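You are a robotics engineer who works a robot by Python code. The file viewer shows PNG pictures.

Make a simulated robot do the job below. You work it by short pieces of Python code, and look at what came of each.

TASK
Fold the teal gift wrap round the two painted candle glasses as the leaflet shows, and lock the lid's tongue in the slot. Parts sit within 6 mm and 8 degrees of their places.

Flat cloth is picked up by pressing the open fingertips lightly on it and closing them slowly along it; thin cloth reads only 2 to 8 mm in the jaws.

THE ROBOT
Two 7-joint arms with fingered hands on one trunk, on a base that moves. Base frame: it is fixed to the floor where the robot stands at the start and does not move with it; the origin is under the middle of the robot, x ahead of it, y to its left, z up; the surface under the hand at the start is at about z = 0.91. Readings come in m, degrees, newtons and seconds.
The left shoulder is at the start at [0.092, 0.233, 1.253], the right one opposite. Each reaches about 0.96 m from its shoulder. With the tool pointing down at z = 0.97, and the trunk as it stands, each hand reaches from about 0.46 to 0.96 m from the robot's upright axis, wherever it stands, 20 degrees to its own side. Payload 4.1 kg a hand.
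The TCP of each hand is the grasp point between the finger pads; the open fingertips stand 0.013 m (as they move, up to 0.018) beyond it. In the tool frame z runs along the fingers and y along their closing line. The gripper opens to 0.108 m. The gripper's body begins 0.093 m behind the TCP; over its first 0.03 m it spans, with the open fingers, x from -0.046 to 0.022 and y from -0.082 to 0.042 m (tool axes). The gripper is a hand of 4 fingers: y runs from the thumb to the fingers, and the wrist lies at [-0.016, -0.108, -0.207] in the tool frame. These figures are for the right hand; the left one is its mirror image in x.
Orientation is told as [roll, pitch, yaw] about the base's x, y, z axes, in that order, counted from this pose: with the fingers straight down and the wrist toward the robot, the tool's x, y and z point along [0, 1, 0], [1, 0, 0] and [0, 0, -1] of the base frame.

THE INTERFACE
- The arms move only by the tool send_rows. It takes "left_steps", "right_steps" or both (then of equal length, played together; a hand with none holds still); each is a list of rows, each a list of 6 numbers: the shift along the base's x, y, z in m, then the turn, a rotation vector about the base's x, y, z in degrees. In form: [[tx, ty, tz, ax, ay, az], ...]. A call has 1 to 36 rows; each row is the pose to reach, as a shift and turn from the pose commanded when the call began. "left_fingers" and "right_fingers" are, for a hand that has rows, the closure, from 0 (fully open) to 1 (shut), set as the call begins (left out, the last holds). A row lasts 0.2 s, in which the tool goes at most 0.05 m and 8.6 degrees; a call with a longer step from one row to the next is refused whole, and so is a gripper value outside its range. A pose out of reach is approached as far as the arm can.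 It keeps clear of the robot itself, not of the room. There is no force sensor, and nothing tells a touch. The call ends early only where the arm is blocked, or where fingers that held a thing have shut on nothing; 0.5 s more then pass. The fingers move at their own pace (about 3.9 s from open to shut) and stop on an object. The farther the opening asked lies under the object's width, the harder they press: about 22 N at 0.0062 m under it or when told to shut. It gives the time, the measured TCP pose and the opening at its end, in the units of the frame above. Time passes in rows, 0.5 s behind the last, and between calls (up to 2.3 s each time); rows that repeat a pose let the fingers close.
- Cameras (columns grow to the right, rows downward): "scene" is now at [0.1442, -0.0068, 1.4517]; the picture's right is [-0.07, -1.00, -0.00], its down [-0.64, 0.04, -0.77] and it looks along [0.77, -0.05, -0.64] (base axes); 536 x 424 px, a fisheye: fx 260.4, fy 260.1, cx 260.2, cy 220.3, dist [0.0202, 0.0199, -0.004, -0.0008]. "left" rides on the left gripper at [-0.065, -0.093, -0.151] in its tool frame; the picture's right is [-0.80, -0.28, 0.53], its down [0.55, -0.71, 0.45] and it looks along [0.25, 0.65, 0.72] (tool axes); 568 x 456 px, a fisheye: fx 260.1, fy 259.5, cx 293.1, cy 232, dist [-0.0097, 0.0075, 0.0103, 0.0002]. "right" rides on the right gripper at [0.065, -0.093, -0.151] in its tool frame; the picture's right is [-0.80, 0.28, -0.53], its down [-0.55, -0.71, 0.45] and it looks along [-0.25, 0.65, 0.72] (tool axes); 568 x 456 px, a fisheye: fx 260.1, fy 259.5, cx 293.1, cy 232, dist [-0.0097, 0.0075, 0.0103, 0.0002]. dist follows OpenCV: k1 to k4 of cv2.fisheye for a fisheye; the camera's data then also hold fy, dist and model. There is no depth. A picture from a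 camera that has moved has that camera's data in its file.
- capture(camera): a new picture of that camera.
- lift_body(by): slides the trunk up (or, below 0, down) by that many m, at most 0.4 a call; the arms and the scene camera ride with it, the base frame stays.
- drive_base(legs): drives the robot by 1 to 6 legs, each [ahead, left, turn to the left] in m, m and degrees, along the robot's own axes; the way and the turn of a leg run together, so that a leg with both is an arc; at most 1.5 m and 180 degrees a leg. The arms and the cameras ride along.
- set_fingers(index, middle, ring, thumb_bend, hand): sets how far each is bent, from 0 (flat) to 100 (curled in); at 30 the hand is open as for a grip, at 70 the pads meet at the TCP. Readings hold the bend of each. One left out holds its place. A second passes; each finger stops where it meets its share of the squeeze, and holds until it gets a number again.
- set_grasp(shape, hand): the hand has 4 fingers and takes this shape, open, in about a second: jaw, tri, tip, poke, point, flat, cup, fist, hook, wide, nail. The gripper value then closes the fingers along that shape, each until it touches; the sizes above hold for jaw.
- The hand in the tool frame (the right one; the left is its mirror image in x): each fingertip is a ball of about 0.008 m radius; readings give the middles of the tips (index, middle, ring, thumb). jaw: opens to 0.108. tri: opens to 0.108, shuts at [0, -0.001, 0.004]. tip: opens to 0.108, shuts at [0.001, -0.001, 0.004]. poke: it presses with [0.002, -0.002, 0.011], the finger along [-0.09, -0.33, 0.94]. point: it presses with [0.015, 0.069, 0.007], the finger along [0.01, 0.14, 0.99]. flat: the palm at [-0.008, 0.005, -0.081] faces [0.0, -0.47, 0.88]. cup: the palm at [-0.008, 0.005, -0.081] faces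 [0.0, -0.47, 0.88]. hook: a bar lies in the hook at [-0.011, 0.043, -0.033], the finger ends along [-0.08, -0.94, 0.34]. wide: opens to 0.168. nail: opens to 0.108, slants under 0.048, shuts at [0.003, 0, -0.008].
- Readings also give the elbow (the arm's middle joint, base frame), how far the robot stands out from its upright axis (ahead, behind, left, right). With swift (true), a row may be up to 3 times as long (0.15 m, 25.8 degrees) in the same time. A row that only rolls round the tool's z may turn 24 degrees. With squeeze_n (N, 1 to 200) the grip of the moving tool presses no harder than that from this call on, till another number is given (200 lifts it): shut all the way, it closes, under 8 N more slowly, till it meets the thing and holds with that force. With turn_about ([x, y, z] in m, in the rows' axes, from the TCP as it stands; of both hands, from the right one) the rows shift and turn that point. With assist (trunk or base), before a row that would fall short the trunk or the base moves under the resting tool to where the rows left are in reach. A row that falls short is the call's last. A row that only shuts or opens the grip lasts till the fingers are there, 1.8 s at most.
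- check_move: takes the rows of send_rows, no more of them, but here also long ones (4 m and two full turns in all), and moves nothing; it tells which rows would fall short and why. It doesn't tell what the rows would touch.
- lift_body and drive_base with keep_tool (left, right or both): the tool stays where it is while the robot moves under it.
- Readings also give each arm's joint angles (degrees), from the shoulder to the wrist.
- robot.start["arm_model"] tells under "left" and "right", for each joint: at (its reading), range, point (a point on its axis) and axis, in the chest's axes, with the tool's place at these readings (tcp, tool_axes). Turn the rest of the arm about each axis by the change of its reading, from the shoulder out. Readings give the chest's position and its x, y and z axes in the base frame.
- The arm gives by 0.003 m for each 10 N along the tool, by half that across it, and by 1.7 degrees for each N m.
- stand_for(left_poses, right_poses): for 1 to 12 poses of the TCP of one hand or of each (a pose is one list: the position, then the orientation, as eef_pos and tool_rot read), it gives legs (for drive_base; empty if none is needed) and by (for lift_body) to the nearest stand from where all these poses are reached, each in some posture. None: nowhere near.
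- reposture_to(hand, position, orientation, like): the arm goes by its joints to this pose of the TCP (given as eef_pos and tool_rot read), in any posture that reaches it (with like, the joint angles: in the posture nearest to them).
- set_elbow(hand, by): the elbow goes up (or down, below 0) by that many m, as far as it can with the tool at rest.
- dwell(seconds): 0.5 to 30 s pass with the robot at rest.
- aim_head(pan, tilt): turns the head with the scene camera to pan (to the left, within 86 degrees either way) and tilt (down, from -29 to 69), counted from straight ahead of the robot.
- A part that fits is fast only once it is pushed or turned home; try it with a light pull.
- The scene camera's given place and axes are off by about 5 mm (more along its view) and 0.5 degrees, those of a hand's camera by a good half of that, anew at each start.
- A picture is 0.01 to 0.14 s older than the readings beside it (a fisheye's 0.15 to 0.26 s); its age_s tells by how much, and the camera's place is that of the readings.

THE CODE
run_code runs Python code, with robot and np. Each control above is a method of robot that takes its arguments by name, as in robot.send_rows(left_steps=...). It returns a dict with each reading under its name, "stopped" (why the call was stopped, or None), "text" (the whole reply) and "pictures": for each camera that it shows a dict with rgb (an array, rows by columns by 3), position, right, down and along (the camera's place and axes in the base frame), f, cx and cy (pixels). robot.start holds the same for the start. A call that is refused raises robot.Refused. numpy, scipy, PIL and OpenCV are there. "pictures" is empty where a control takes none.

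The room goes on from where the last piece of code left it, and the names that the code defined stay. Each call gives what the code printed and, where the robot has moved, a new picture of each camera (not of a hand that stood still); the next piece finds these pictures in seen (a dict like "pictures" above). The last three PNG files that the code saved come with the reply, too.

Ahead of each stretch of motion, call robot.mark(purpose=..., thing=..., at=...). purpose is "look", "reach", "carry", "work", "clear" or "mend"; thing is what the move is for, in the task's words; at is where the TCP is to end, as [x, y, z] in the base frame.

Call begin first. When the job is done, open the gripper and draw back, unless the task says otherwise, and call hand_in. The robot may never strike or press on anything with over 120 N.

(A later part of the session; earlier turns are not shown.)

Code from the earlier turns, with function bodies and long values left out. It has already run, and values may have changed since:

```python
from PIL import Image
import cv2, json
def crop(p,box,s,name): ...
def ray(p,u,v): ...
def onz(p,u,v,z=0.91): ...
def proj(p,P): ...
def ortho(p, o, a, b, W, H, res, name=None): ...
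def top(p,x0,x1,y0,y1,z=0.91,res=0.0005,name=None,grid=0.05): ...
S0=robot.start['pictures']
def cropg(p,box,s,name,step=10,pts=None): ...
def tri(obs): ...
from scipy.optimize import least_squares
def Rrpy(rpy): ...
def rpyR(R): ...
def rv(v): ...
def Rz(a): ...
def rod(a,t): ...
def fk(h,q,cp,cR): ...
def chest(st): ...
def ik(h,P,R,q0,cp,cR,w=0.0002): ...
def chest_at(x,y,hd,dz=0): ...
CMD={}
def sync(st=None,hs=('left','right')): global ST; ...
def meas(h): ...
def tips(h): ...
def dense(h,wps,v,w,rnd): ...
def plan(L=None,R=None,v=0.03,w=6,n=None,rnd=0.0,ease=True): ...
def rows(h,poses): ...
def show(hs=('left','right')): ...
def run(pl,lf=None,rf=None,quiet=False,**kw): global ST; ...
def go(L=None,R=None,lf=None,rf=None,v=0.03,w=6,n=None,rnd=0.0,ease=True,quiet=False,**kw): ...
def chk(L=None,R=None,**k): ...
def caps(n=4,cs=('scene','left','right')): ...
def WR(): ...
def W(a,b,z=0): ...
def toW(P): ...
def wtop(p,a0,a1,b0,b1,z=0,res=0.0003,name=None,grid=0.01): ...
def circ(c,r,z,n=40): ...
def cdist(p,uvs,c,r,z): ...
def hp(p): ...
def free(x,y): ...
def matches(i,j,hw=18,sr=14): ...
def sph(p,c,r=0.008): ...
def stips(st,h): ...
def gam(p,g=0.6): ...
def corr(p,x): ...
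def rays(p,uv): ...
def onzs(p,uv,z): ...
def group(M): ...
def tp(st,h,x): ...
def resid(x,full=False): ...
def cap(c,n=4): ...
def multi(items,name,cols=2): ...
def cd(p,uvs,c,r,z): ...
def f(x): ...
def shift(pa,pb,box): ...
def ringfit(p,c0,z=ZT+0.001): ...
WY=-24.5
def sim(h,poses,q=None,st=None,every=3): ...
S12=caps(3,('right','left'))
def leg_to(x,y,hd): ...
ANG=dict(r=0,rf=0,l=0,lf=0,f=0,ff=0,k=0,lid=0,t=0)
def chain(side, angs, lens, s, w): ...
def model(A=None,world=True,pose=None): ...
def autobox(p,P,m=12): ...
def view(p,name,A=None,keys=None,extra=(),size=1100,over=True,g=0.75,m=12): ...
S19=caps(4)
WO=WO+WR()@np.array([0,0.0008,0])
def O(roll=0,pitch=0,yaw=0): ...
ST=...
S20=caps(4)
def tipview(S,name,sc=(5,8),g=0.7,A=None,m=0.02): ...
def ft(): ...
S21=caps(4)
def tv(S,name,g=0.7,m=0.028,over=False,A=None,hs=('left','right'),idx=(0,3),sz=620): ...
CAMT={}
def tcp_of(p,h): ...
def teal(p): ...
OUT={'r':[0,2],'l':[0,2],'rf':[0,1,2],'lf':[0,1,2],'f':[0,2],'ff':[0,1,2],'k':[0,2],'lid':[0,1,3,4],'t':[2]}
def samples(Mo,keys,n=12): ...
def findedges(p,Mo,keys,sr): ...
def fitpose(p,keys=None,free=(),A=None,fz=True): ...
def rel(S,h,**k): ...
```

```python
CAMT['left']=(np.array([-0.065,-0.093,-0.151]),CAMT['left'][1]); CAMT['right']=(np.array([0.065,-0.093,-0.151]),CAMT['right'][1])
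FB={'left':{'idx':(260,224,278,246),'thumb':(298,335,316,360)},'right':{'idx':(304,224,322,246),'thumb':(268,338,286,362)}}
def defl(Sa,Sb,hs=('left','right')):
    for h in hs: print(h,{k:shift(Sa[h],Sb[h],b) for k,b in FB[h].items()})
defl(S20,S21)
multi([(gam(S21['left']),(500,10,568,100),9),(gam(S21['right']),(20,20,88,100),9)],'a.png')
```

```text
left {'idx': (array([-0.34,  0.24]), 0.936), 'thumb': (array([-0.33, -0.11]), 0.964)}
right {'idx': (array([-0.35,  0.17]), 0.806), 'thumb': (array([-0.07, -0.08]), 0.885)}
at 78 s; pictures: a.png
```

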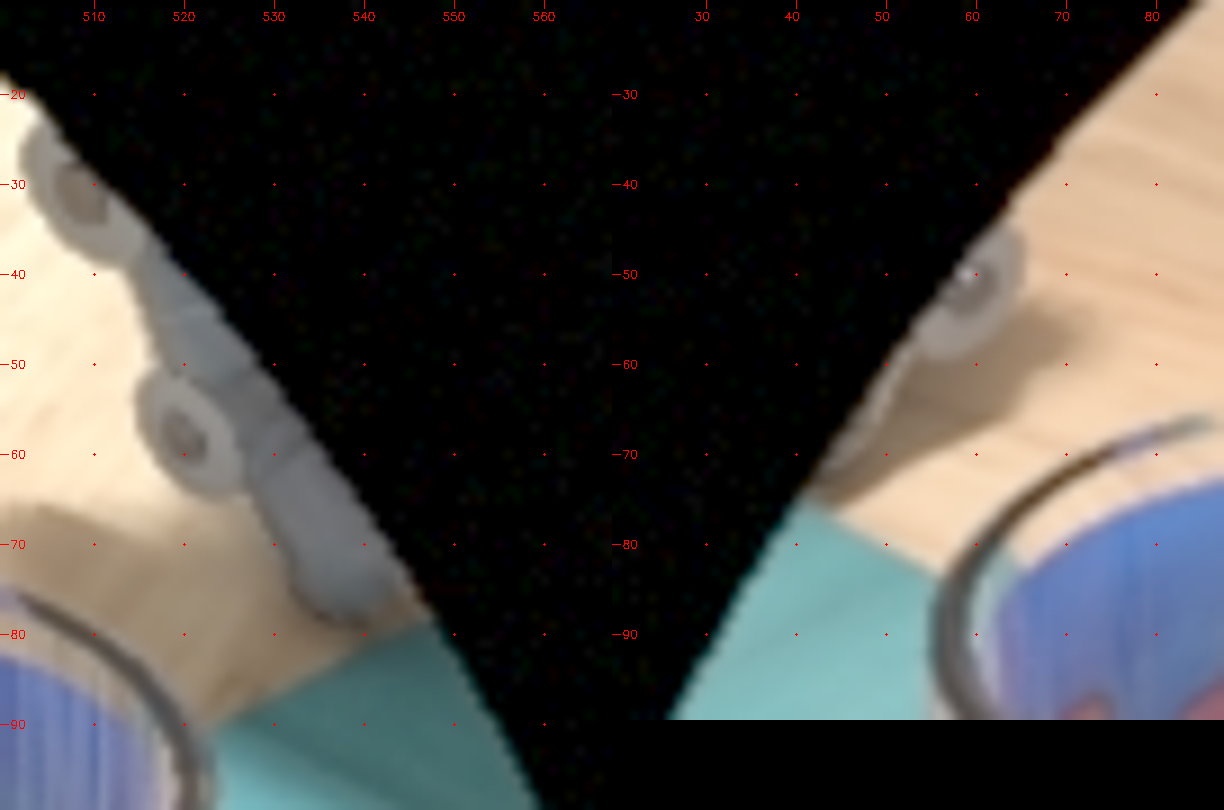

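```python
dz=np.array([0,0,1.])
go(L=[(CMD['left'][0]-0.0035*dz,None)],R=[(CMD['right'][0]-0.003*dz,None)],ease=False,n=2,quiet=True); ft()
S22=caps(4)
for h in('left','right'): rel(S21,h); rel(S22,h)
defl(S21,S22)
```

```text
left tcp [ -2.2 146.   -0.7] tool [[0.3, 32.2, -8.4], [2.4, -32.0, -9.2]] W [[30.0, 146.5, 7.8], [-34.2, 148.2, 8.4]]
right tcp [   1.  -145.6   -0.6] tool [[0.2, 30.9, -8.0], [-2.1, -31.7, -9.4]] W [[31.9, -145.3, 7.4], [-30.6, -147.8, 8.8]]
left fit [ 0.18  1.82 -2.64 -0.02] 166 0.29 tcp by reading [ -0.6 147.5   1.1] tcp by sight [ -0.8 145.6   3.7] cmd [ -1.  146.   -3.5]
left fit [-1.69  1.77 -1.06 -0.09] 162 0.24 tcp by reading [ -1.1 147.6  -1. ] tcp by sight [  0.4 145.9   0. ] cmd [ -1.  146.   -3.5]
right fit [-0.73  1.02 -0.76  0.12] 168 0.28 tcp by reading [   0.7 -146.4   -1.2] tcp by sight [   1.1 -147.5   -0.4] cmd [  -0.5 -147.5   -3. ]
right fit [-2.31  1.92  1.07  0.09] 169 0.26 tcp by reading [  -0.6 -145.4   -1.5] tcp by sight [   1.5 -147.3   -2.6] cmd [  -0.5 -147.5   -3. ]
left {'idx': (array([-0.11,  0.12]), 0.996), 'thumb': (array([-0.2 , -0.04]), 0.985)}
right {'idx': (array([-0.  , -0.02]), 0.993), 'thumb': (array([ 0.05, -0.06]), 0.996)}
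at 79 s; pictures: scene
```

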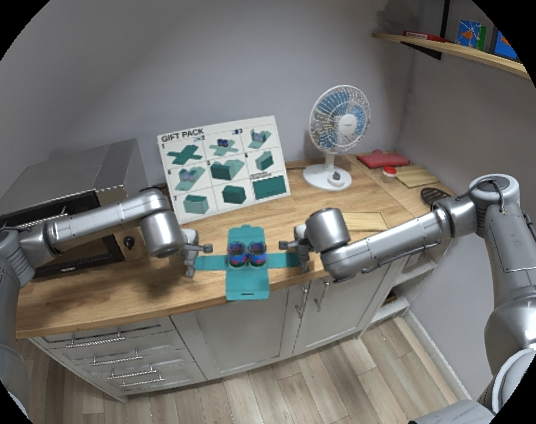

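```python
go(L=[(CMD['left'][0]-0.0022*dz,None)],R=[(CMD['right'][0]-0.002*dz-WR()[:,0]*0.0007,None)],ease=False,n=2,quiet=True); ft()
S23=caps(4)
for h in('left','right'): rel(S23,h)
defl(S22,S23); show()
```

```text
left tcp [ -1.9 146.   -1. ] tool [[0.3, 32.2, -8.4], [2.4, -32.0, -9.2]] W [[30.3, 146.5, 7.6], [-33.9, 148.3, 8.0]]
right tcp [   0.5 -145.7   -1. ] tool [[0.2, 30.9, -8.0], [-2.1, -31.7, -9.4]] W [[31.4, -145.5, 7.2], [-31.2, -148.0, 8.2]]
left fit [-0.51  1.77 -0.95 -0.11] 161 0.22 tcp by reading [ -0.8 147.6  -1.3] tcp by sight [ -0.5 145.9  -0.3] cmd [ -1.  146.   -5.7]
right fit [-2.11  0.86  0.78  0.14] 165 0.23 tcp by reading [  -0.7 -146.6   -2.3] tcp by sight [   1.  -147.5   -3.1] cmd [  -1.2 -147.5   -5. ]
left {'idx': (array([-0.26, -0.29]), 0.992), 'thumb': (array([-0.17, -0.11]), 0.99)}
right {'idx': (array([ 0.01, -0.72]), 0.939), 'thumb': (array([ 0.11, -0.16]), 0.994)}
left [0.7407, 0.4801, 0.911] [-0.1, -0.4, -24.2] err [-0.8  0.4  4.7] w 0.0481 [58.0, 93.0, 95.0, 31.0] q [63.2, 53.9, -65.4, 107.6, -135.9, 72.7, -109.6] elb [0.6589, 0.8711, 1.1777]
right [0.6219, 0.2136, 0.911] [0.3, -0.3, -24.3] err [2.3 0.9 4. ] w 0.0479 [58.0, 93.0, 95.0, 31.0] q [77.1, 56.0, -100.6, 122.8, 31.0, -66.8, 105.2] elb [0.2989, 0.0051, 1.2428]
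t 79.4 base [0.1197, 0.5897, -23.6] out [0.686, 0.289, 0.541, 0.543] chest [0.1212, 0.5886, 1.2314]
at 79 s; pictures: scene
```

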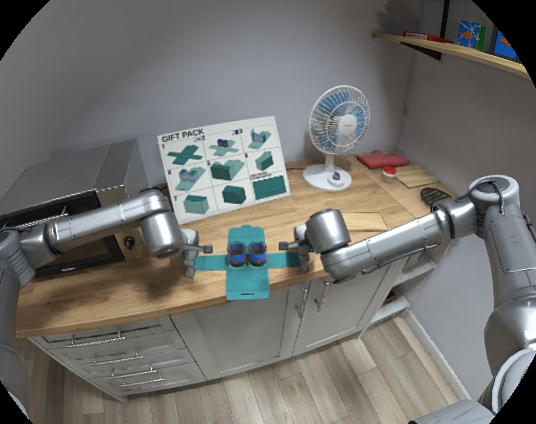

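```python
robot.mark(purpose='work',thing='end flaps of the gift wrap',at=list(map(float,W(0,-0.147,0.0))))
PL=CMD['left'][0]+0.0012*dz; PR=CMD['right'][0]+0.0012*dz
run({'left':[(PL,CMD['left'][1])]*6,'right':[(PR,CMD['right'][1])]*6},lf=0.75,rf=0.75,squeeze_n=5); ft()
S24=caps(4)
for h in('left','right'): rel(S24,h)
tv(S24,'a.png')
```

```text
left [0.7418, 0.4796, 0.911] [0.0, -0.4, -24.1] err [ 0.3 -0.1  3.5] w 0.0403 [63.0, 99.0, 100.0, 30.0] q [63.2, 53.9, -65.4, 107.7, -136.1, 72.9, -109.5] elb [0.6589, 0.8711, 1.1777]
right [0.6224, 0.2134, 0.9111] [0.3, -0.3, -24.4] err [2.8 0.7 2.9] w 0.0388 [63.0, 100.0, 100.0, 30.0] q [77.2, 56.0, -100.5, 122.8, 31.1, -66.9, 105.3] elb [0.2989, 0.0051, 1.2428]
t 81.1 base [0.1197, 0.5897, -23.6] out [0.684, 0.289, 0.541, 0.543] chest [0.1212, 0.5891, 1.2321]
left tcp [ -0.7 146.   -1. ] tool [[-1.1, 27.2, -8.3], [1.3, -27.9, -9.2]] W [[26.5, 145.1, 7.5], [-28.6, 147.2, 8.0]]
right tcp [   1.1 -145.7   -0.9] tool [[1.4, 26.8, -8.1], [-1.6, -26.9, -9.1]] W [[27.8, -144.3, 7.3], [-25.9, -147.4, 8.1]]
left fit [-2.38  1.58 -1.21  0.42] 157 0.26 tcp by reading [ -1.  148.   -1.6] tcp by sight [  2.5 146.4  -0.4] cmd [ -1.  146.   -4.5]
right fit [-1.78  2.05 -0.85  0.47] 166 0.27 tcp by reading [   1.2 -145.1   -3.8] tcp by sight [   1.8 -147.2   -2.9] cmd [  -1.2 -147.5   -3.8]
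at 81 s; pictures: scene, right, left, a.png
```

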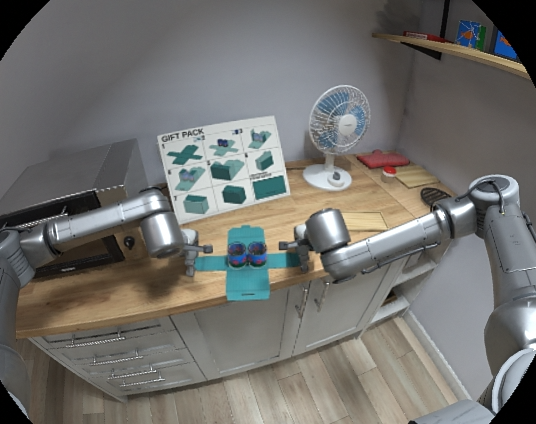

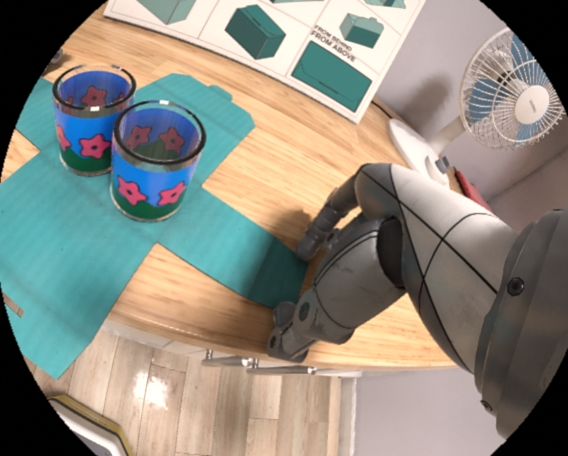

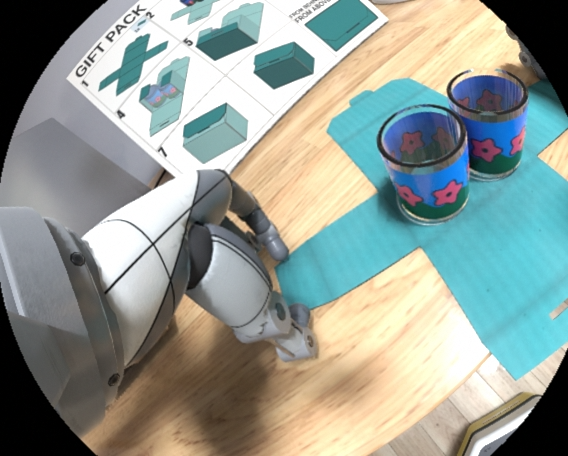

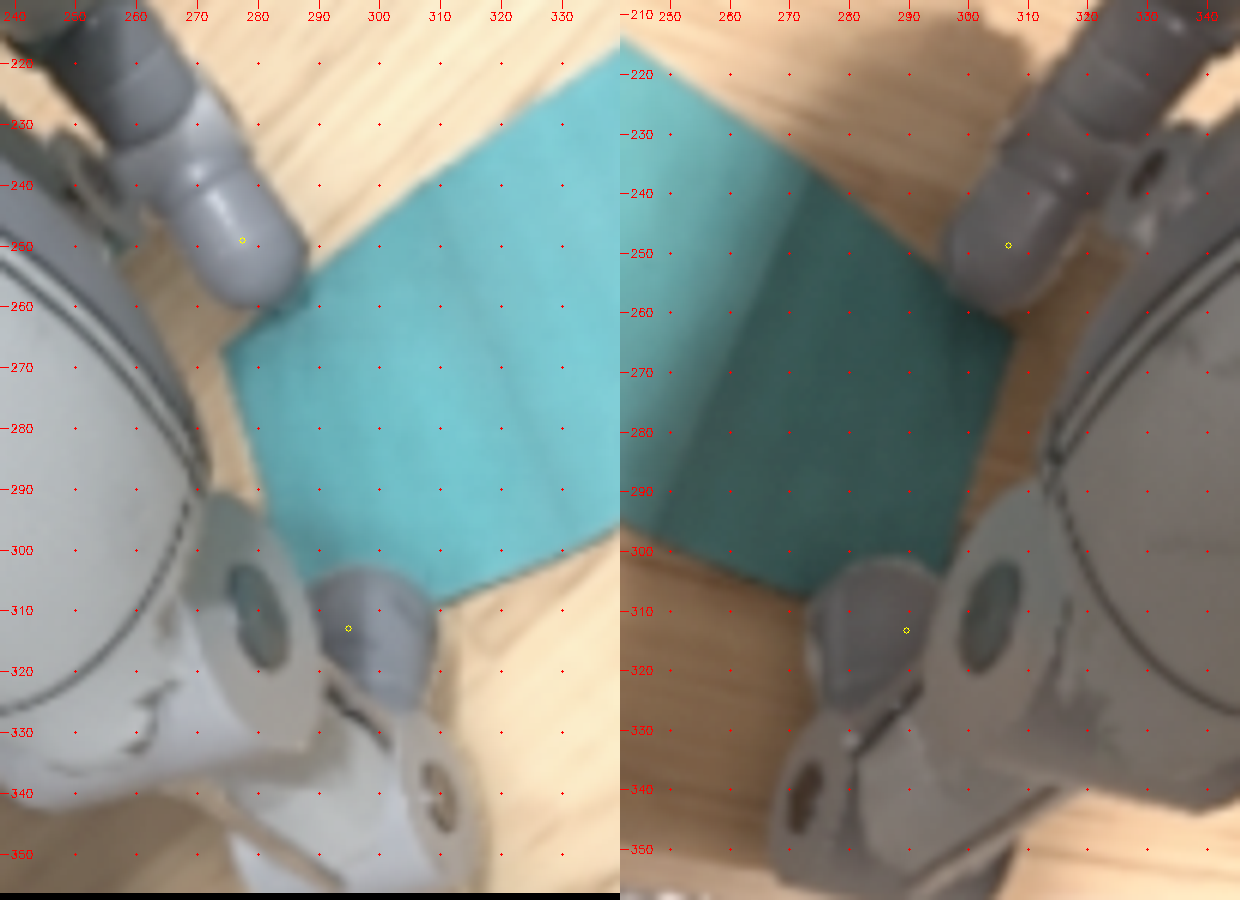

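```python
RP=0.0915
def arcp(sg,th,rad=RP,a=-0.001,z0=-0.001): return W(a,sg*(0.0555+rad*np.cos(np.radians(th)))-0.0005,z0+rad*np.sin(np.radians(th)))
robot.mark(purpose='work',thing='end walls of the gift wrap',at=list(map(float,arcp(-1,45))))
ths=[1,5,9,13,16]
run({'left':[(arcp(1,t),O()) for t in ths],'right':[(arcp(-1,t),O()) for t in ths]}); ft()
S25=caps(4)
tv(S25,'a.png',m=0.06,over=True,A=dict(l=16,r=16))
```

```text
left [0.7402, 0.4778, 0.9382] [0.0, -0.1, -24.5] err [-0.   0.9  2. ] w 0.0379 [62.0, 97.0, 99.0, 30.0] q [65.1, 54.7, -63.8, 108.8, -133.0, 74.9, -110.7] elb [0.663, 0.8686, 1.1883]
right [0.6229, 0.2158, 0.9353] [0.2, 0.2, -24.4] err [ 1.7 -0.  -0.9] w 0.0384 [62.0, 98.0, 100.0, 30.0] q [80.5, 57.0, -100.1, 124.5, 35.1, -67.6, 104.5] elb [0.2997, 0.0085, 1.2617]
t 82.5 base [0.1197, 0.5897, -23.6] out [0.682, 0.289, 0.543, 0.542] chest [0.1219, 0.589, 1.2309]
left tcp [ -1.4 143.7  26.2] tool [[-1.2, 27.5, -7.1], [1.3, -27.9, -9.2]] W [[26.1, 142.5, 33.3], [-29.3, 145.0, 35.4]]
right tcp [   0.5 -143.3   23.3] tool [[1.4, 26.8, -8.1], [-1.6, -26.9, -9.1]] W [[27.4, -141.9, 31.3], [-26.3, -145.0, 32.5]]
at 83 s; pictures: scene, right, left, a.png
```

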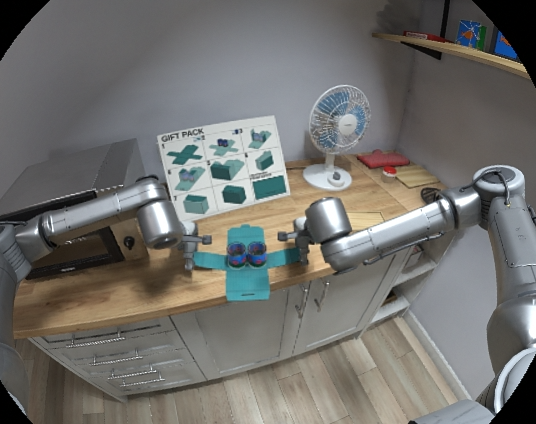

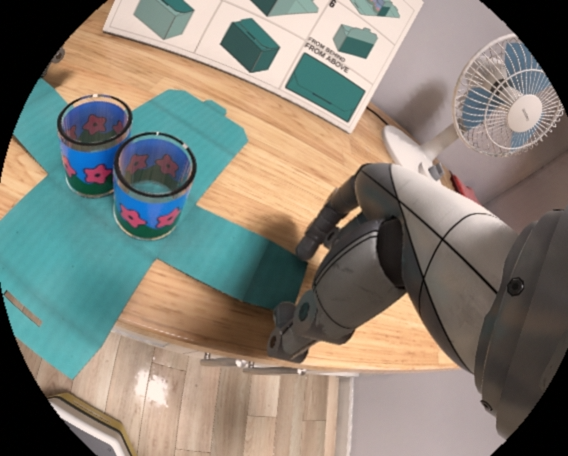

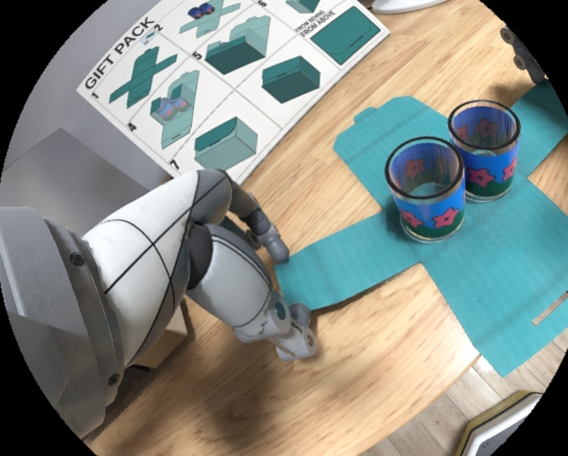

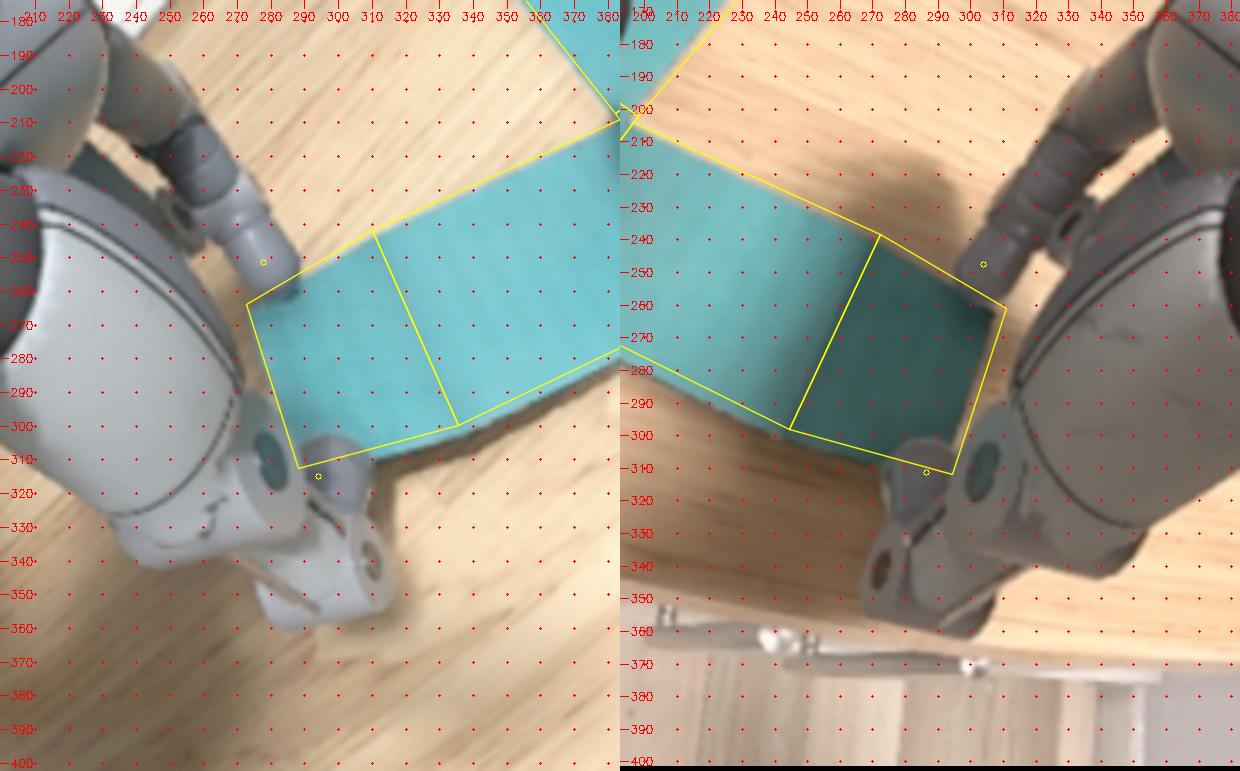

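```python
ANG.update(l=16,r=16)
rel(S25,'left',free=('l','lf'),keys=['l','lf','f','ff','k','lid','t'])
rel(S25,'right',free=('r','rf'),keys=['r','rf','f','ff','k','lid','t'])
print(fitpose(S25['scene'],free=('l','lf','r','rf'),fz=False))
view(S25['scene'],'a.png',over=False)
```

```text
left fit [-1.04  0.94  2.55  0.46 14.37 -4.21] 135 0.21 tcp by reading [ -1.  144.2  26.6] tcp by sight [  1.2 143.3  24. ] cmd [ -1.  143.   24.2]
right fit [-2.89  0.56  2.26  0.77 12.55 -1.81] 155 0.28 tcp by reading [  -0.4 -144.4   22.3] tcp by sight [   0.5 -145.    20. ] cmd [  -1.  -144.    24.2]
(array([-1.6151,  2.3341,  0.0284,  0.4538, 12.9498, 15.8347, 12.9029,
        4.0613]), 182, 0.21)
at 83 s; pictures: a.png
```

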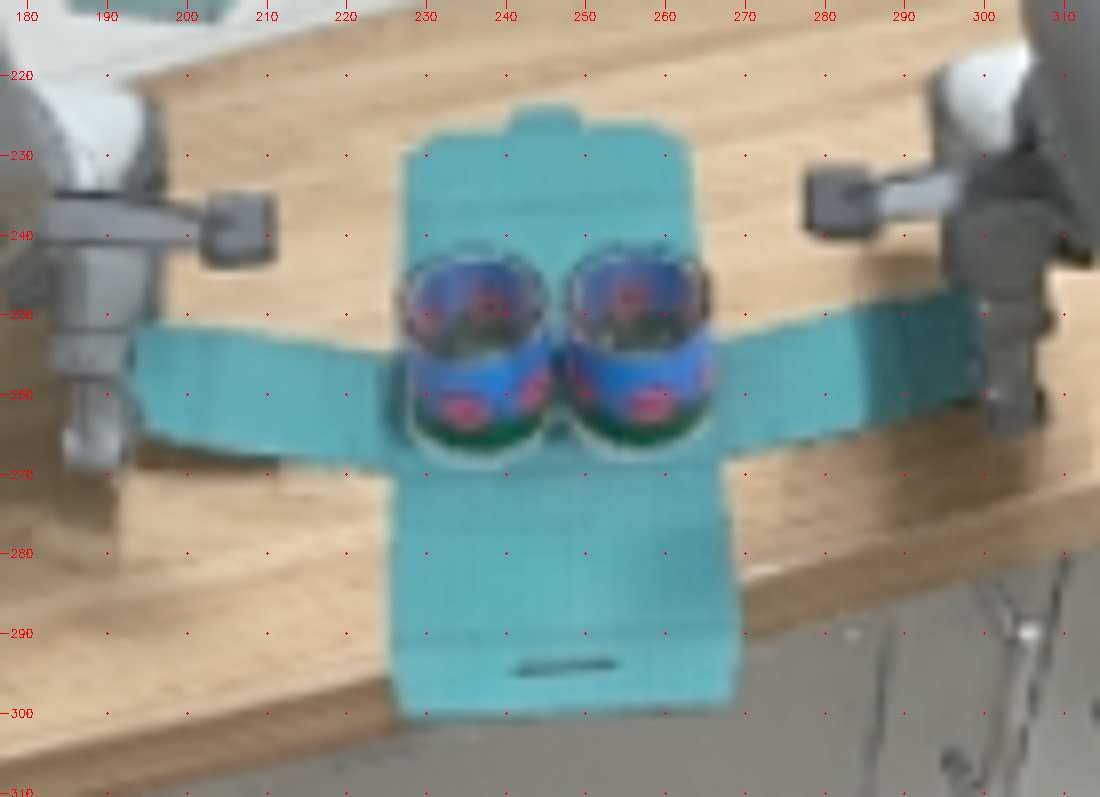

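```python
SB={'glasses':(230,244,264,266),'front':(222,285,274,304),'lid':(224,220,268,238),'leaflet':(220,170,285,200),'handles':(295,280,335,315)}
for a,b in((S20,S23),(S23,S24),(S24,S25)): print({k:shift(a['scene'],b['scene'],bx) for k,bx in SB.items()})
multi([(S24['right'],(0,50,260,380),2.4),(S25['right'],(0,50,260,380),2.4)],'a.png')
```

```text
{'glasses': (array([-0.03, -0.24]), 0.973), 'front': (array([-0.06, -0.09]), 0.991), 'lid': (array([0.05, 0.04]), 0.998), 'leaflet': (array([0.03, 0.16]), 0.997), 'handles': (array([-0.15, -0.07]), 0.955)}
{'glasses': (array([0.14, 0.29]), 0.956), 'front': (array([0.29, 0.37]), 0.984), 'lid': (array([-0.13,  0.23]), 0.998), 'leaflet': (array([-0.09, -0.09]), 0.998), 'handles': (array([-0.  , -0.05]), 0.993)}
{'glasses': (array([-0.31, -0.04]), 0.939), 'front': (array([0.  , 0.17]), 0.991), 'lid': (array([-0.35, -0.33]), 0.993), 'leaflet': (array([-0.07, -0.08]), 0.998), 'handles': (array([0.09, 0.15]), 0.956)}
at 83 s; pictures: a.png
```

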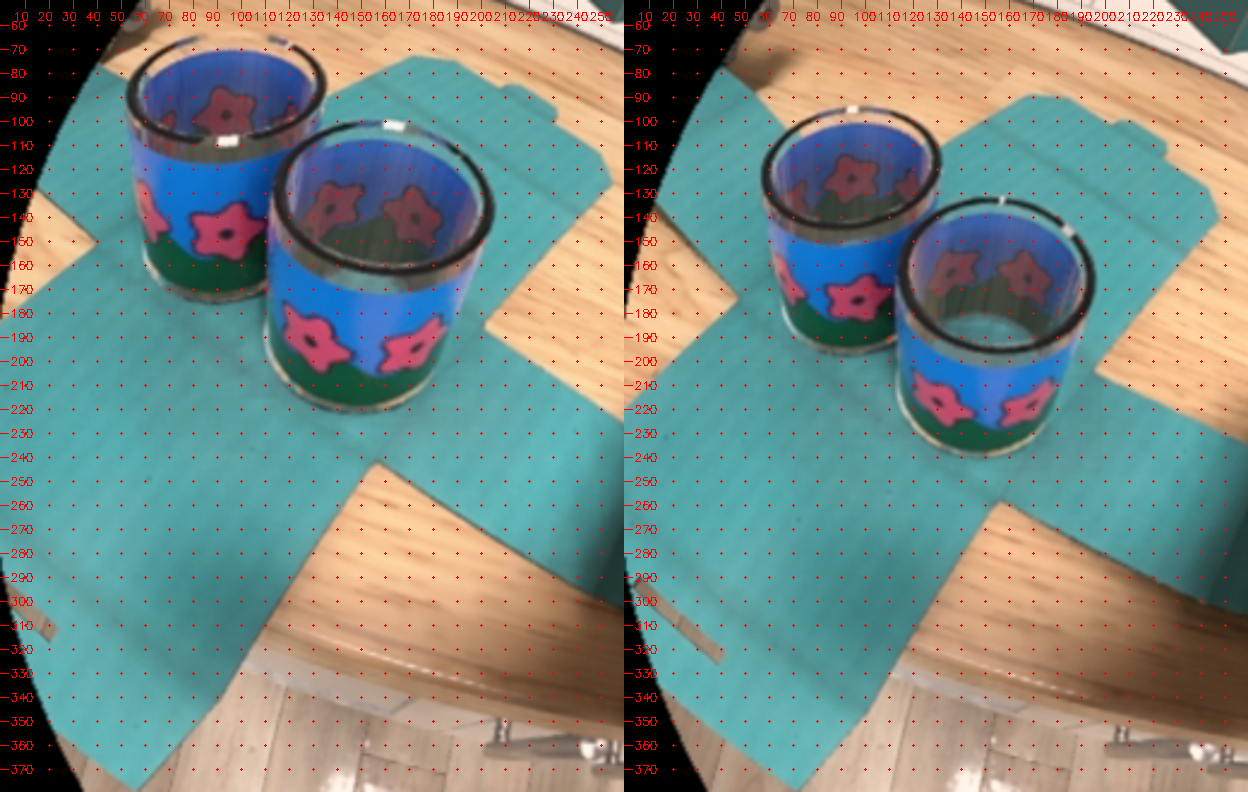

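```python
ths=[18,22,27,32,37,42,46,49,51,52]
rl=lambda t:6*(t-16)/36
print(O(roll=6)[:,2]@WR())
run({'left':[(arcp(1,t,RP-0.001*(t-16)/36),O(roll=rl(t))) for t in ths],'right':[(arcp(-1,t,RP-0.001*(t-16)/36),O(roll=-rl(t))) for t in ths]}); ft()
S26=caps(4)
ANG.update(l=52,r=52)
rel(S26,'left',free=('l','lf'),keys=['l','lf','f','ff','k','lid','t'])
rel(S26,'right',free=('r','rf'),keys=['r','rf','f','ff','k','lid','t'])
tv(S26,'a.png',m=0.06,over=True)
```

```text
[ 0.      0.1045 -0.9945]
left [0.7277, 0.4483, 0.9843] [5.8, -0.2, -24.3] err [0.9 0.7 2. ] w 0.0375 [62.0, 97.0, 99.0, 29.0] q [72.9, 49.4, -64.5, 107.9, -130.8, 85.7, -110.3] elb [0.673, 0.8183, 1.2159]
right [0.6367, 0.2469, 0.9835] [-5.7, 0.3, -24.6] err [2.1 1.7 1.2] w 0.0374 [63.0, 98.0, 99.0, 29.0] q [88.6, 51.6, -98.8, 125.1, 45.2, -76.5, 103.2] elb [0.3388, 0.0365, 1.2957]
t 85.0 base [0.1197, 0.5897, -23.6] out [0.682, 0.289, 0.5, 0.497] chest [0.1218, 0.5889, 1.2312]
left tcp [ -0.5 111.7  72.3] tool [[-1.2, 27.5, -7.1], [1.3, -27.9, -9.2]] W [[27.0, 109.9, 79.3], [-28.4, 112.0, 81.5]]
right tcp [   0.2 -109.3   71.5] tool [[1.4, 26.8, -8.1], [-1.6, -26.9, -9.1]] W [[27.1, -107.1, 79.3], [-26.6, -109.9, 80.9]]
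left fit [-3.02  0.59 -0.59  0.3  49.96 10.64] 166 0.1 tcp by reading [ -1.9 111.8  72.1] tcp by sight [  1.7 111.2  72.7] cmd [ -1.  110.7  70.3]
right fit [-1.26  3.34  1.33  0.43 46.33 14.39] 171 0.1 tcp by reading [   1.  -110.3   70.1] tcp by sight [   1.4 -113.6   68.8] cmd [  -1.  -111.7   70.3]
at 85 s; pictures: scene, right, left, a.png
```

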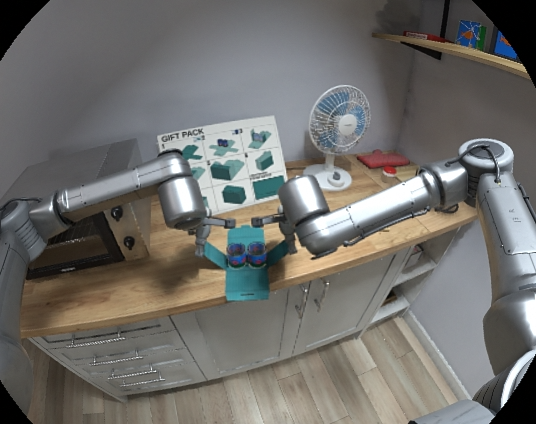

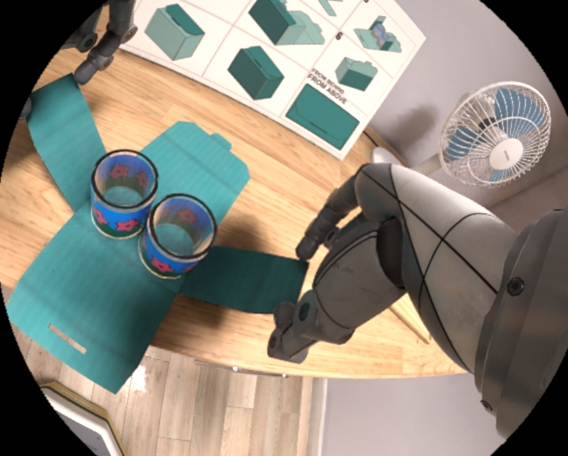

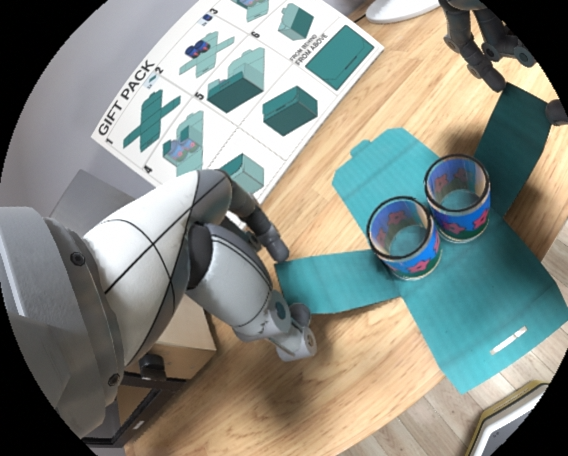

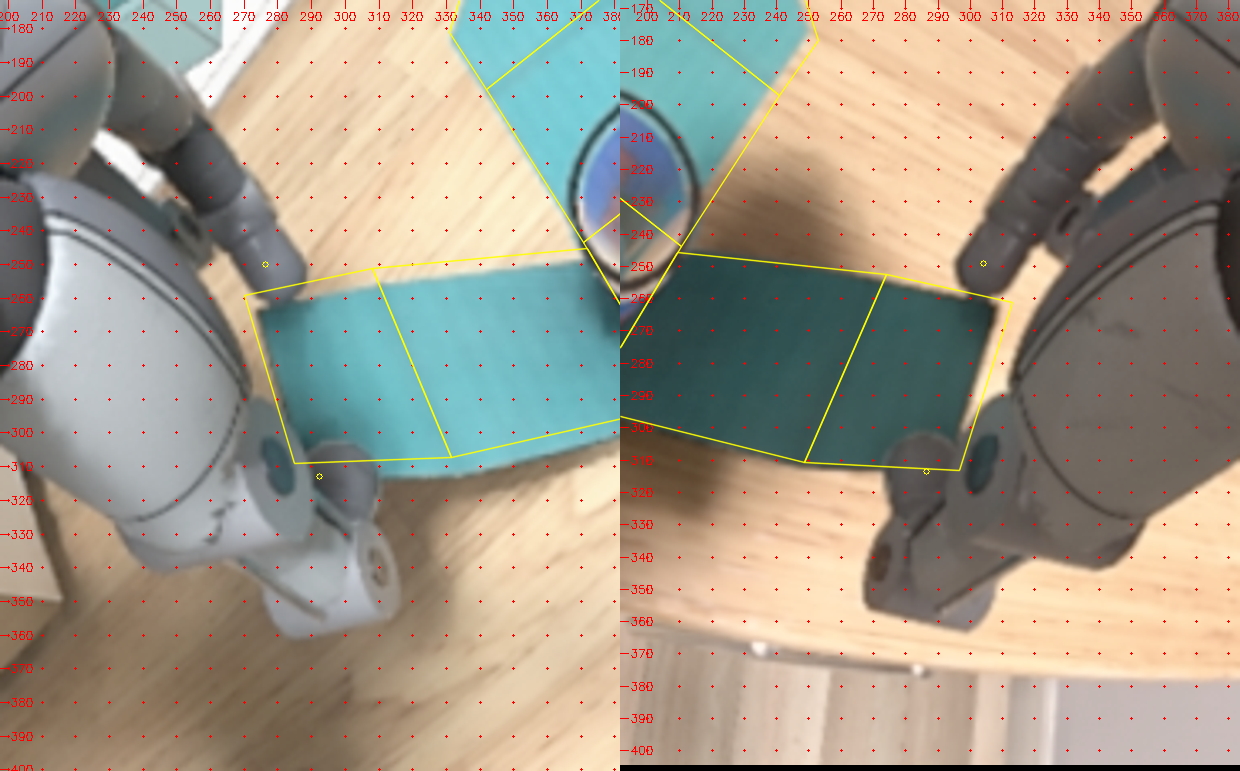

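```python
WO=WO+WR()@np.array([-0.002,0.0015,0]); WY+=0.45
go(L=[(None,None)],R=[(None,None)],lf=0.44,rf=0.44,squeeze_n=200,ease=False,n=1); ft()
S27=caps(4)
ANG.update(l=42,r=42,lf=5,rf=5)
multi([(S27['left'],(250,60,568,400),1.95),(S27['right'],(0,60,318,400),1.95)],'a.png')
```

```text
left [0.7277, 0.4482, 0.9839] [5.7, -0.2, -24.4] err [0.9 0.6 1.6] w 0.0606 [50.0, 93.0, 95.0, 40.0] q [72.9, 49.4, -64.5, 108.0, -130.9, 85.6, -110.3] elb [0.673, 0.8183, 1.2159]
right [0.6369, 0.247, 0.9833] [-5.7, 0.2, -24.6] err [2.3 1.8 1. ] w 0.0602 [50.0, 93.0, 95.0, 40.0] q [88.6, 51.6, -98.8, 125.1, 45.1, -76.5, 103.2] elb [0.3388, 0.0365, 1.2957]
t 86.6 base [0.1197, 0.5897, -23.6] out [0.683, 0.289, 0.5, 0.498] chest [0.1221, 0.5888, 1.2312]
left tcp [  2.4 110.1  71.9] tool [[0.5, 38.2, -1.7], [2.5, -38.2, -3.1]] W [[40.6, 110.2, 73.8], [-35.8, 112.5, 75.1]]
right tcp [   1.5 -110.6   71.3] tool [[-0.9, 38.2, -0.9], [-3.2, -37.8, -3.1]] W [[39.7, -111.8, 72.2], [-36.3, -113.1, 74.8]]
at 87 s; pictures: scene, right, left, a.png
```

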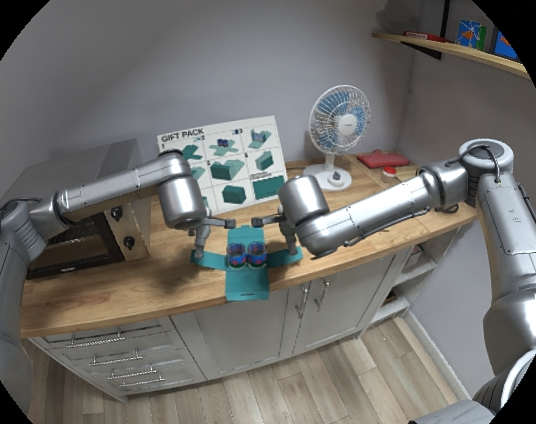

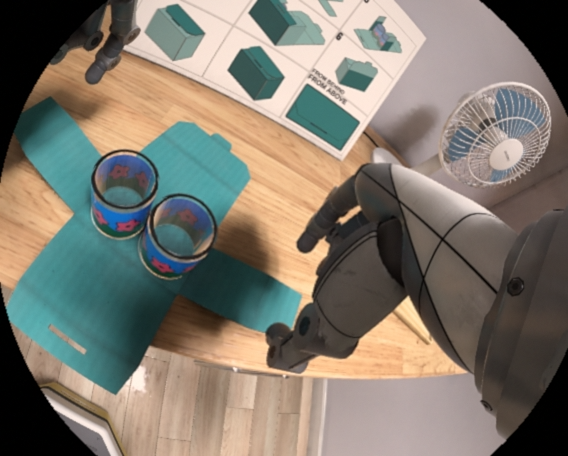

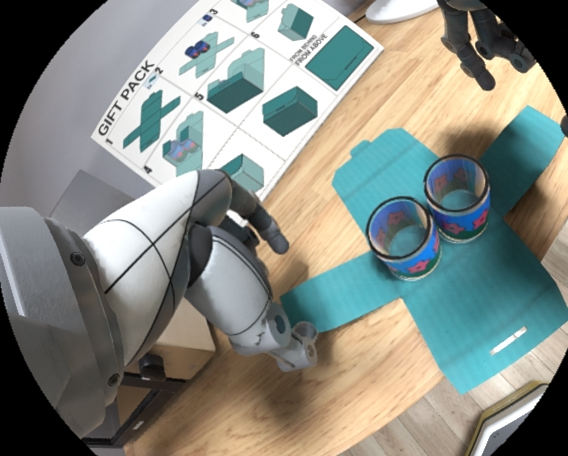

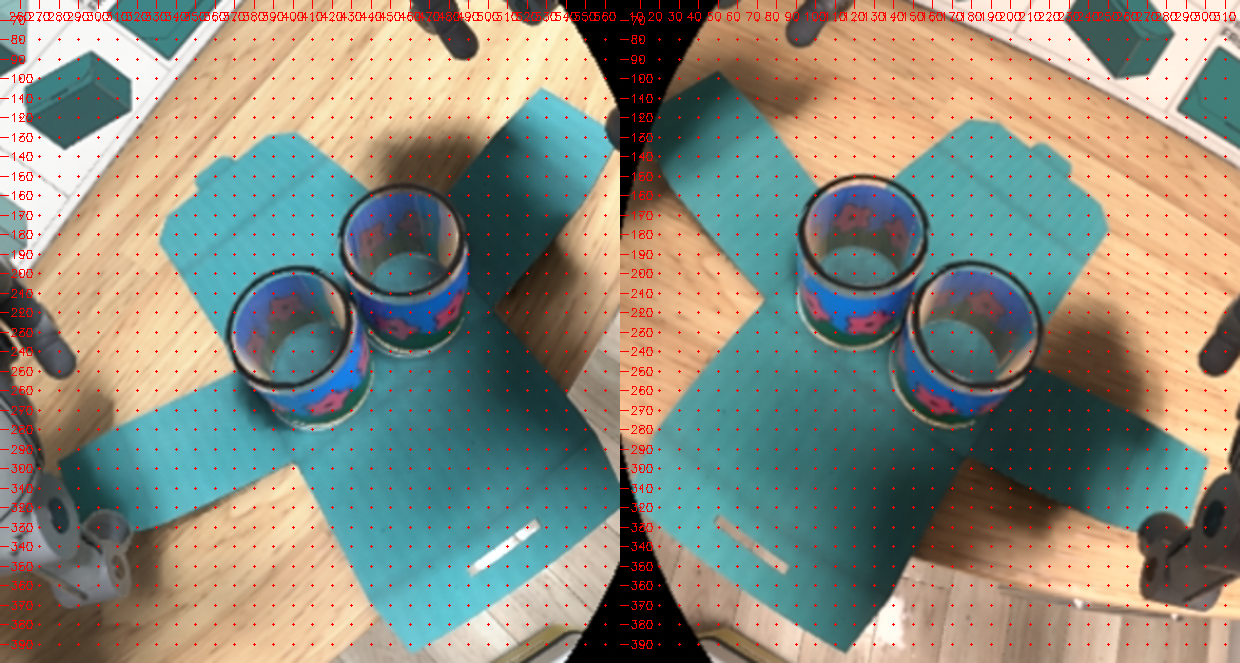

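```python
S28=caps(4)
def fitall(S,free,keys=None,A=None,cams=('left','right','scene'),srs=(7,4,2.5),quiet=False):
    keys=keys or list(OUT); A={**ANG,**(A or {})}; nf=len(free); x=np.r_[[A[k] for k in free],np.zeros(1+3*len(cams))].astype(float)
    mk=lambda x,i:model({**A,**dict(zip(free,x[:nf]))},pose=np.r_[x[nf+1+3*i:nf+4+3*i]/1000,x[nf]])
    for sr in srs:
        ED=[findedges(S[c],mk(x,i),keys,sr if c!='scene' else sr/2+0.5) for i,c in enumerate(cams)]; x0=x.copy()
        def f(x): return np.concatenate([((proj(S[c],samples(mk(x,i),keys)[0])-ED[i][0])*ED[i][1]).sum(1)[ED[i][2]] for i,c in enumerate(cams)]+[x[nf+3::3]*0.3,(x-x0)*0.02])
        o=least_squares(f,x,loss='soft_l1',f_scale=0.4,max_nfev=15); x=o.x
    res=dict(zip(free,x[:nf].round(1).tolist()))
    if not quiet: print(res,'yaw',x[nf].round(2),'offs',x[nf+1:].reshape(-1,3).round(1).tolist(),[int(e[2].sum()) for e in ED],np.median(np.abs(o.fun)).round(2))
    return res,x[nf],x[nf+1:].reshape(-1,3)
for a in(14,20): fitall(S27,('l','lf','r','rf'),A=dict(l=a,r=a,lf=0,rf=0))
res,_,_=fitall(S28,('l','lf','r','rf'),A=dict(l=17,r=17,lf=0,rf=0)); ANG.update(res)
view(S28['left'],'a.png'); view(S28['right'],'b.png')
```

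```text
{'l': 19.8, 'lf': 0.6, 'r': 17.7, 'rf': -2.3} yaw -0.07 offs [[-1.2, -0.6, -0.8], [0.6, 1.8, 1.1], [-0.5, 1.0, -1.0]] [214, 212, 198] 0.18
{'l': 19.8, 'lf': 0.5, 'r': 17.7, 'rf': -2.2} yaw -0.07 offs [[-1.2, -0.6, -0.8], [0.6, 1.8, 1.1], [-0.4, 1.0, -1.0]] [214, 212, 198] 0.18
{'l': 19.8, 'lf': 0.7, 'r': 17.7, 'rf': -2.4} yaw -0.07 offs [[-1.2, -0.6, -0.8], [0.6, 1.8, 1.1], [-0.4, 1.0, -1.0]] [215, 213, 200] 0.18
at 87 s; pictures: a.png, b.png
```

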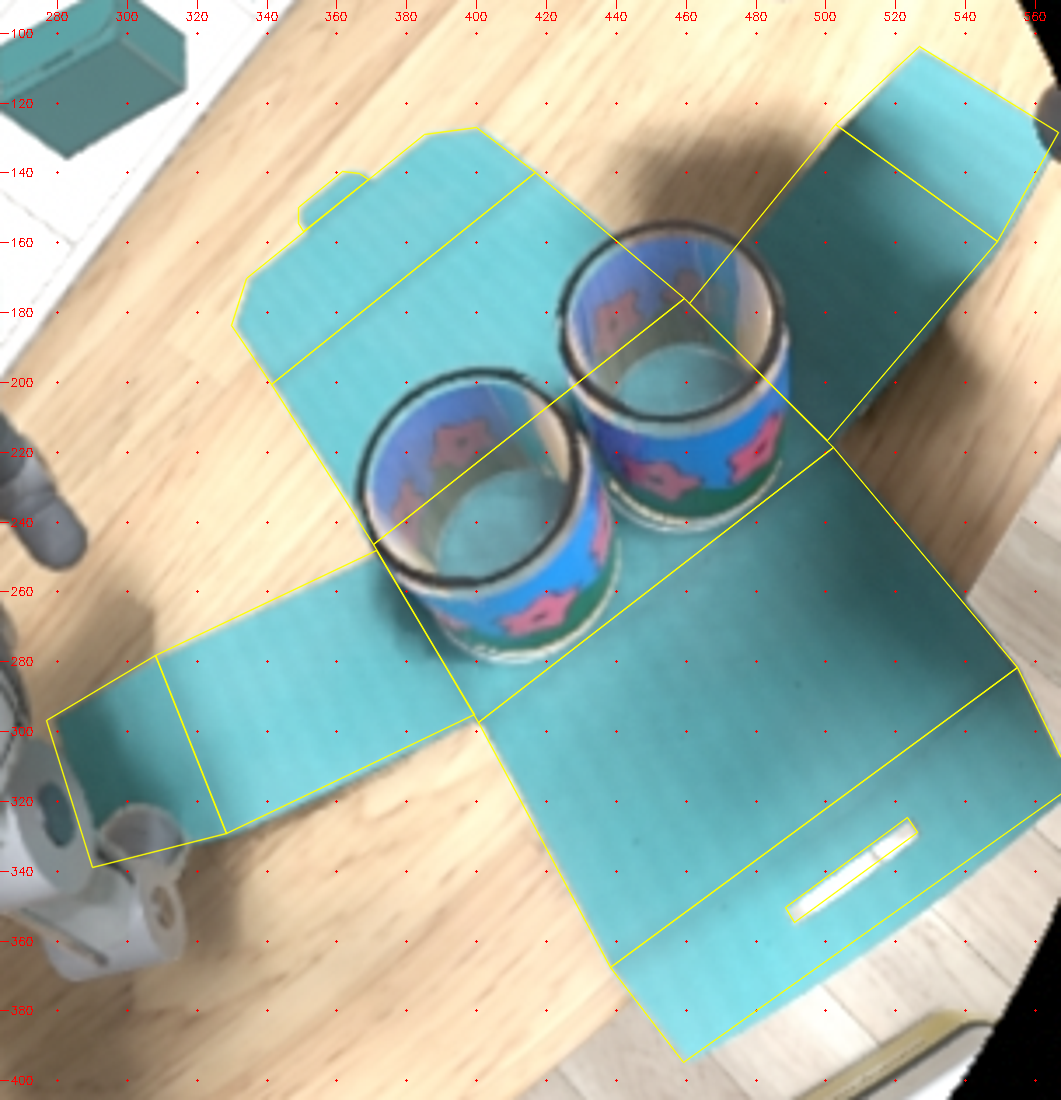

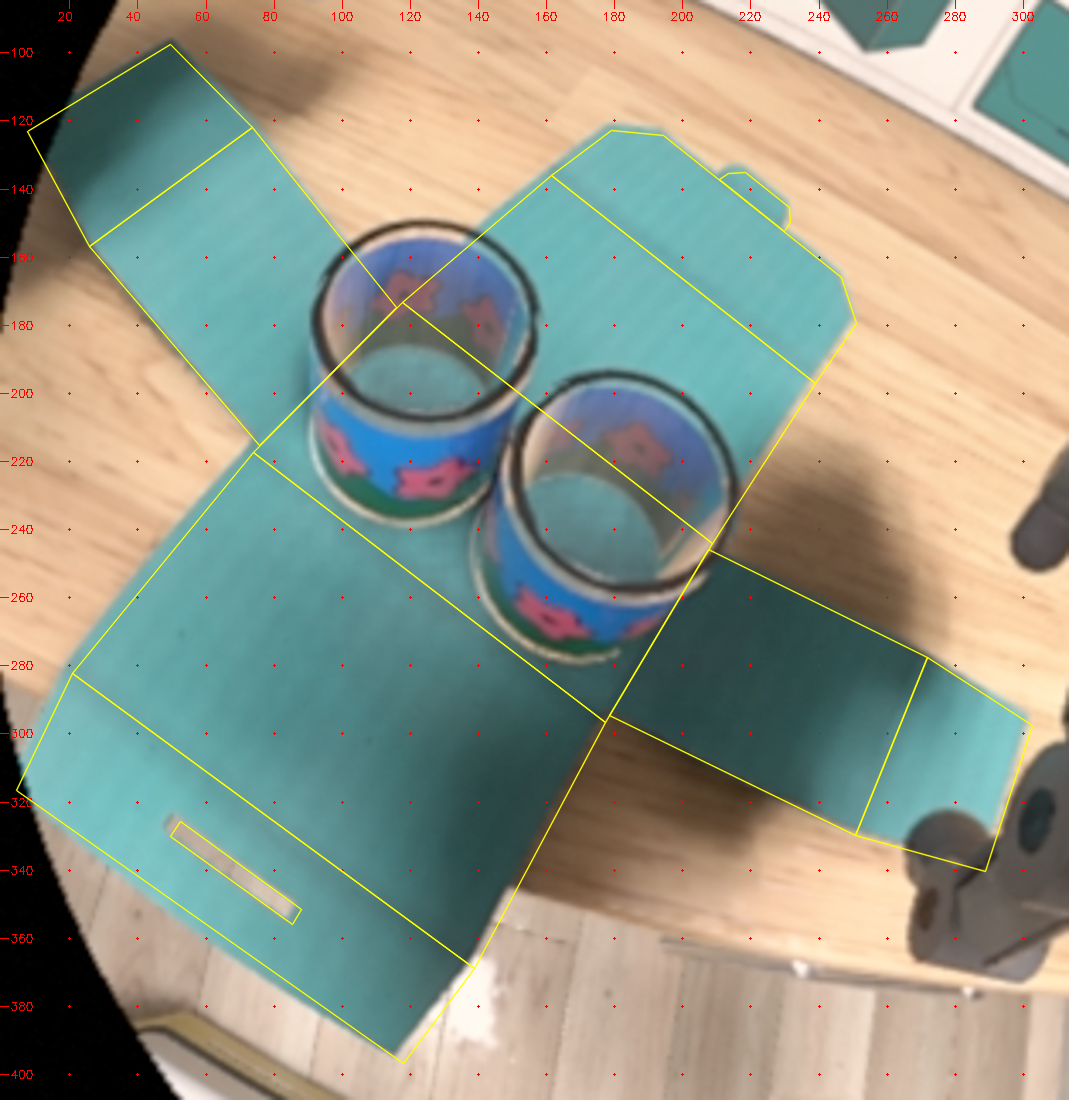

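```python
def sideview(p,P,R_,x,name=None):
    res=0.0003; y0,y1,z0,z1=-0.1,0.09,-0.15,0.02
    im=ortho(gam(p),P+R_@np.array([x,y0,z0]),R_[:,1],R_[:,2],int((y1-y0)/res),int((z1-z0)/res),res).copy()
    for y in np.arange(y0,y1,0.01):
        c=int(round((y-y0)/res)); cv2.putText(im,'%d'%round(y*1000),(c-10,10),0,0.33,(255,0,0),1)
        for z in np.arange(z0,z1,0.01): cv2.circle(im,(c,int(round((z-z0)/res))),1,(255,0,0),-1)
    for z in np.arange(z0,z1,0.01): cv2.putText(im,'%d'%round(z*1000),(0,int((z-z0)/res)+4),0,0.33,(255,0,0),1)
    return im
a=sideview(S26['left'],*tcp_of(S26['right'],'right'),0.008)
b=sideview(S26['right'],*tcp_of(S26['right'],'right'),0.007)
c=sideview(S12['left'],*tcp_of(S12['right'],'right'),0.008)
d=sideview(S27['left'],*tcp_of(S27['right'],'right'),0.008)
Image.fromarray(np.vstack([np.hstack([a,b]),np.hstack([c,d])])).save('a.png')
cp,cR=chest(ST); ex=[]
for h in('left','right'):
    pts=fk(h,ST[h+'_joint angles'],cp,cR)[2]; ex+=[[x] for x in pts[3:]]; print((pts-meas(h)[0])@meas(h)[1])
cropg(gam(S28['scene']),(120,130,380,310),4.5,'b.png',pts=ex,step=20)
```

```text
[[ 0.0698 -0.5465 -0.2437]
 [ 0.1402 -0.5267 -0.2513]
 [ 0.2072 -0.4348 -0.2349]
 [ 0.3386 -0.2016 -0.2002]
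 [ 0.2495 -0.1378 -0.2128]
 [ 0.017  -0.1141 -0.2091]
 [ 0.017  -0.0809 -0.1654]]
[[-0.0914 -0.5435 -0.2385]
 [-0.1599 -0.5206 -0.2522]
 [-0.2223 -0.4248 -0.2634]
 [-0.3434 -0.1841 -0.2792]
 [-0.2433 -0.1565 -0.242 ]
 [-0.0159 -0.1141 -0.2085]
 [-0.0159 -0.0808 -0.1647]]
at 87 s; pictures: a.png, b.png
```

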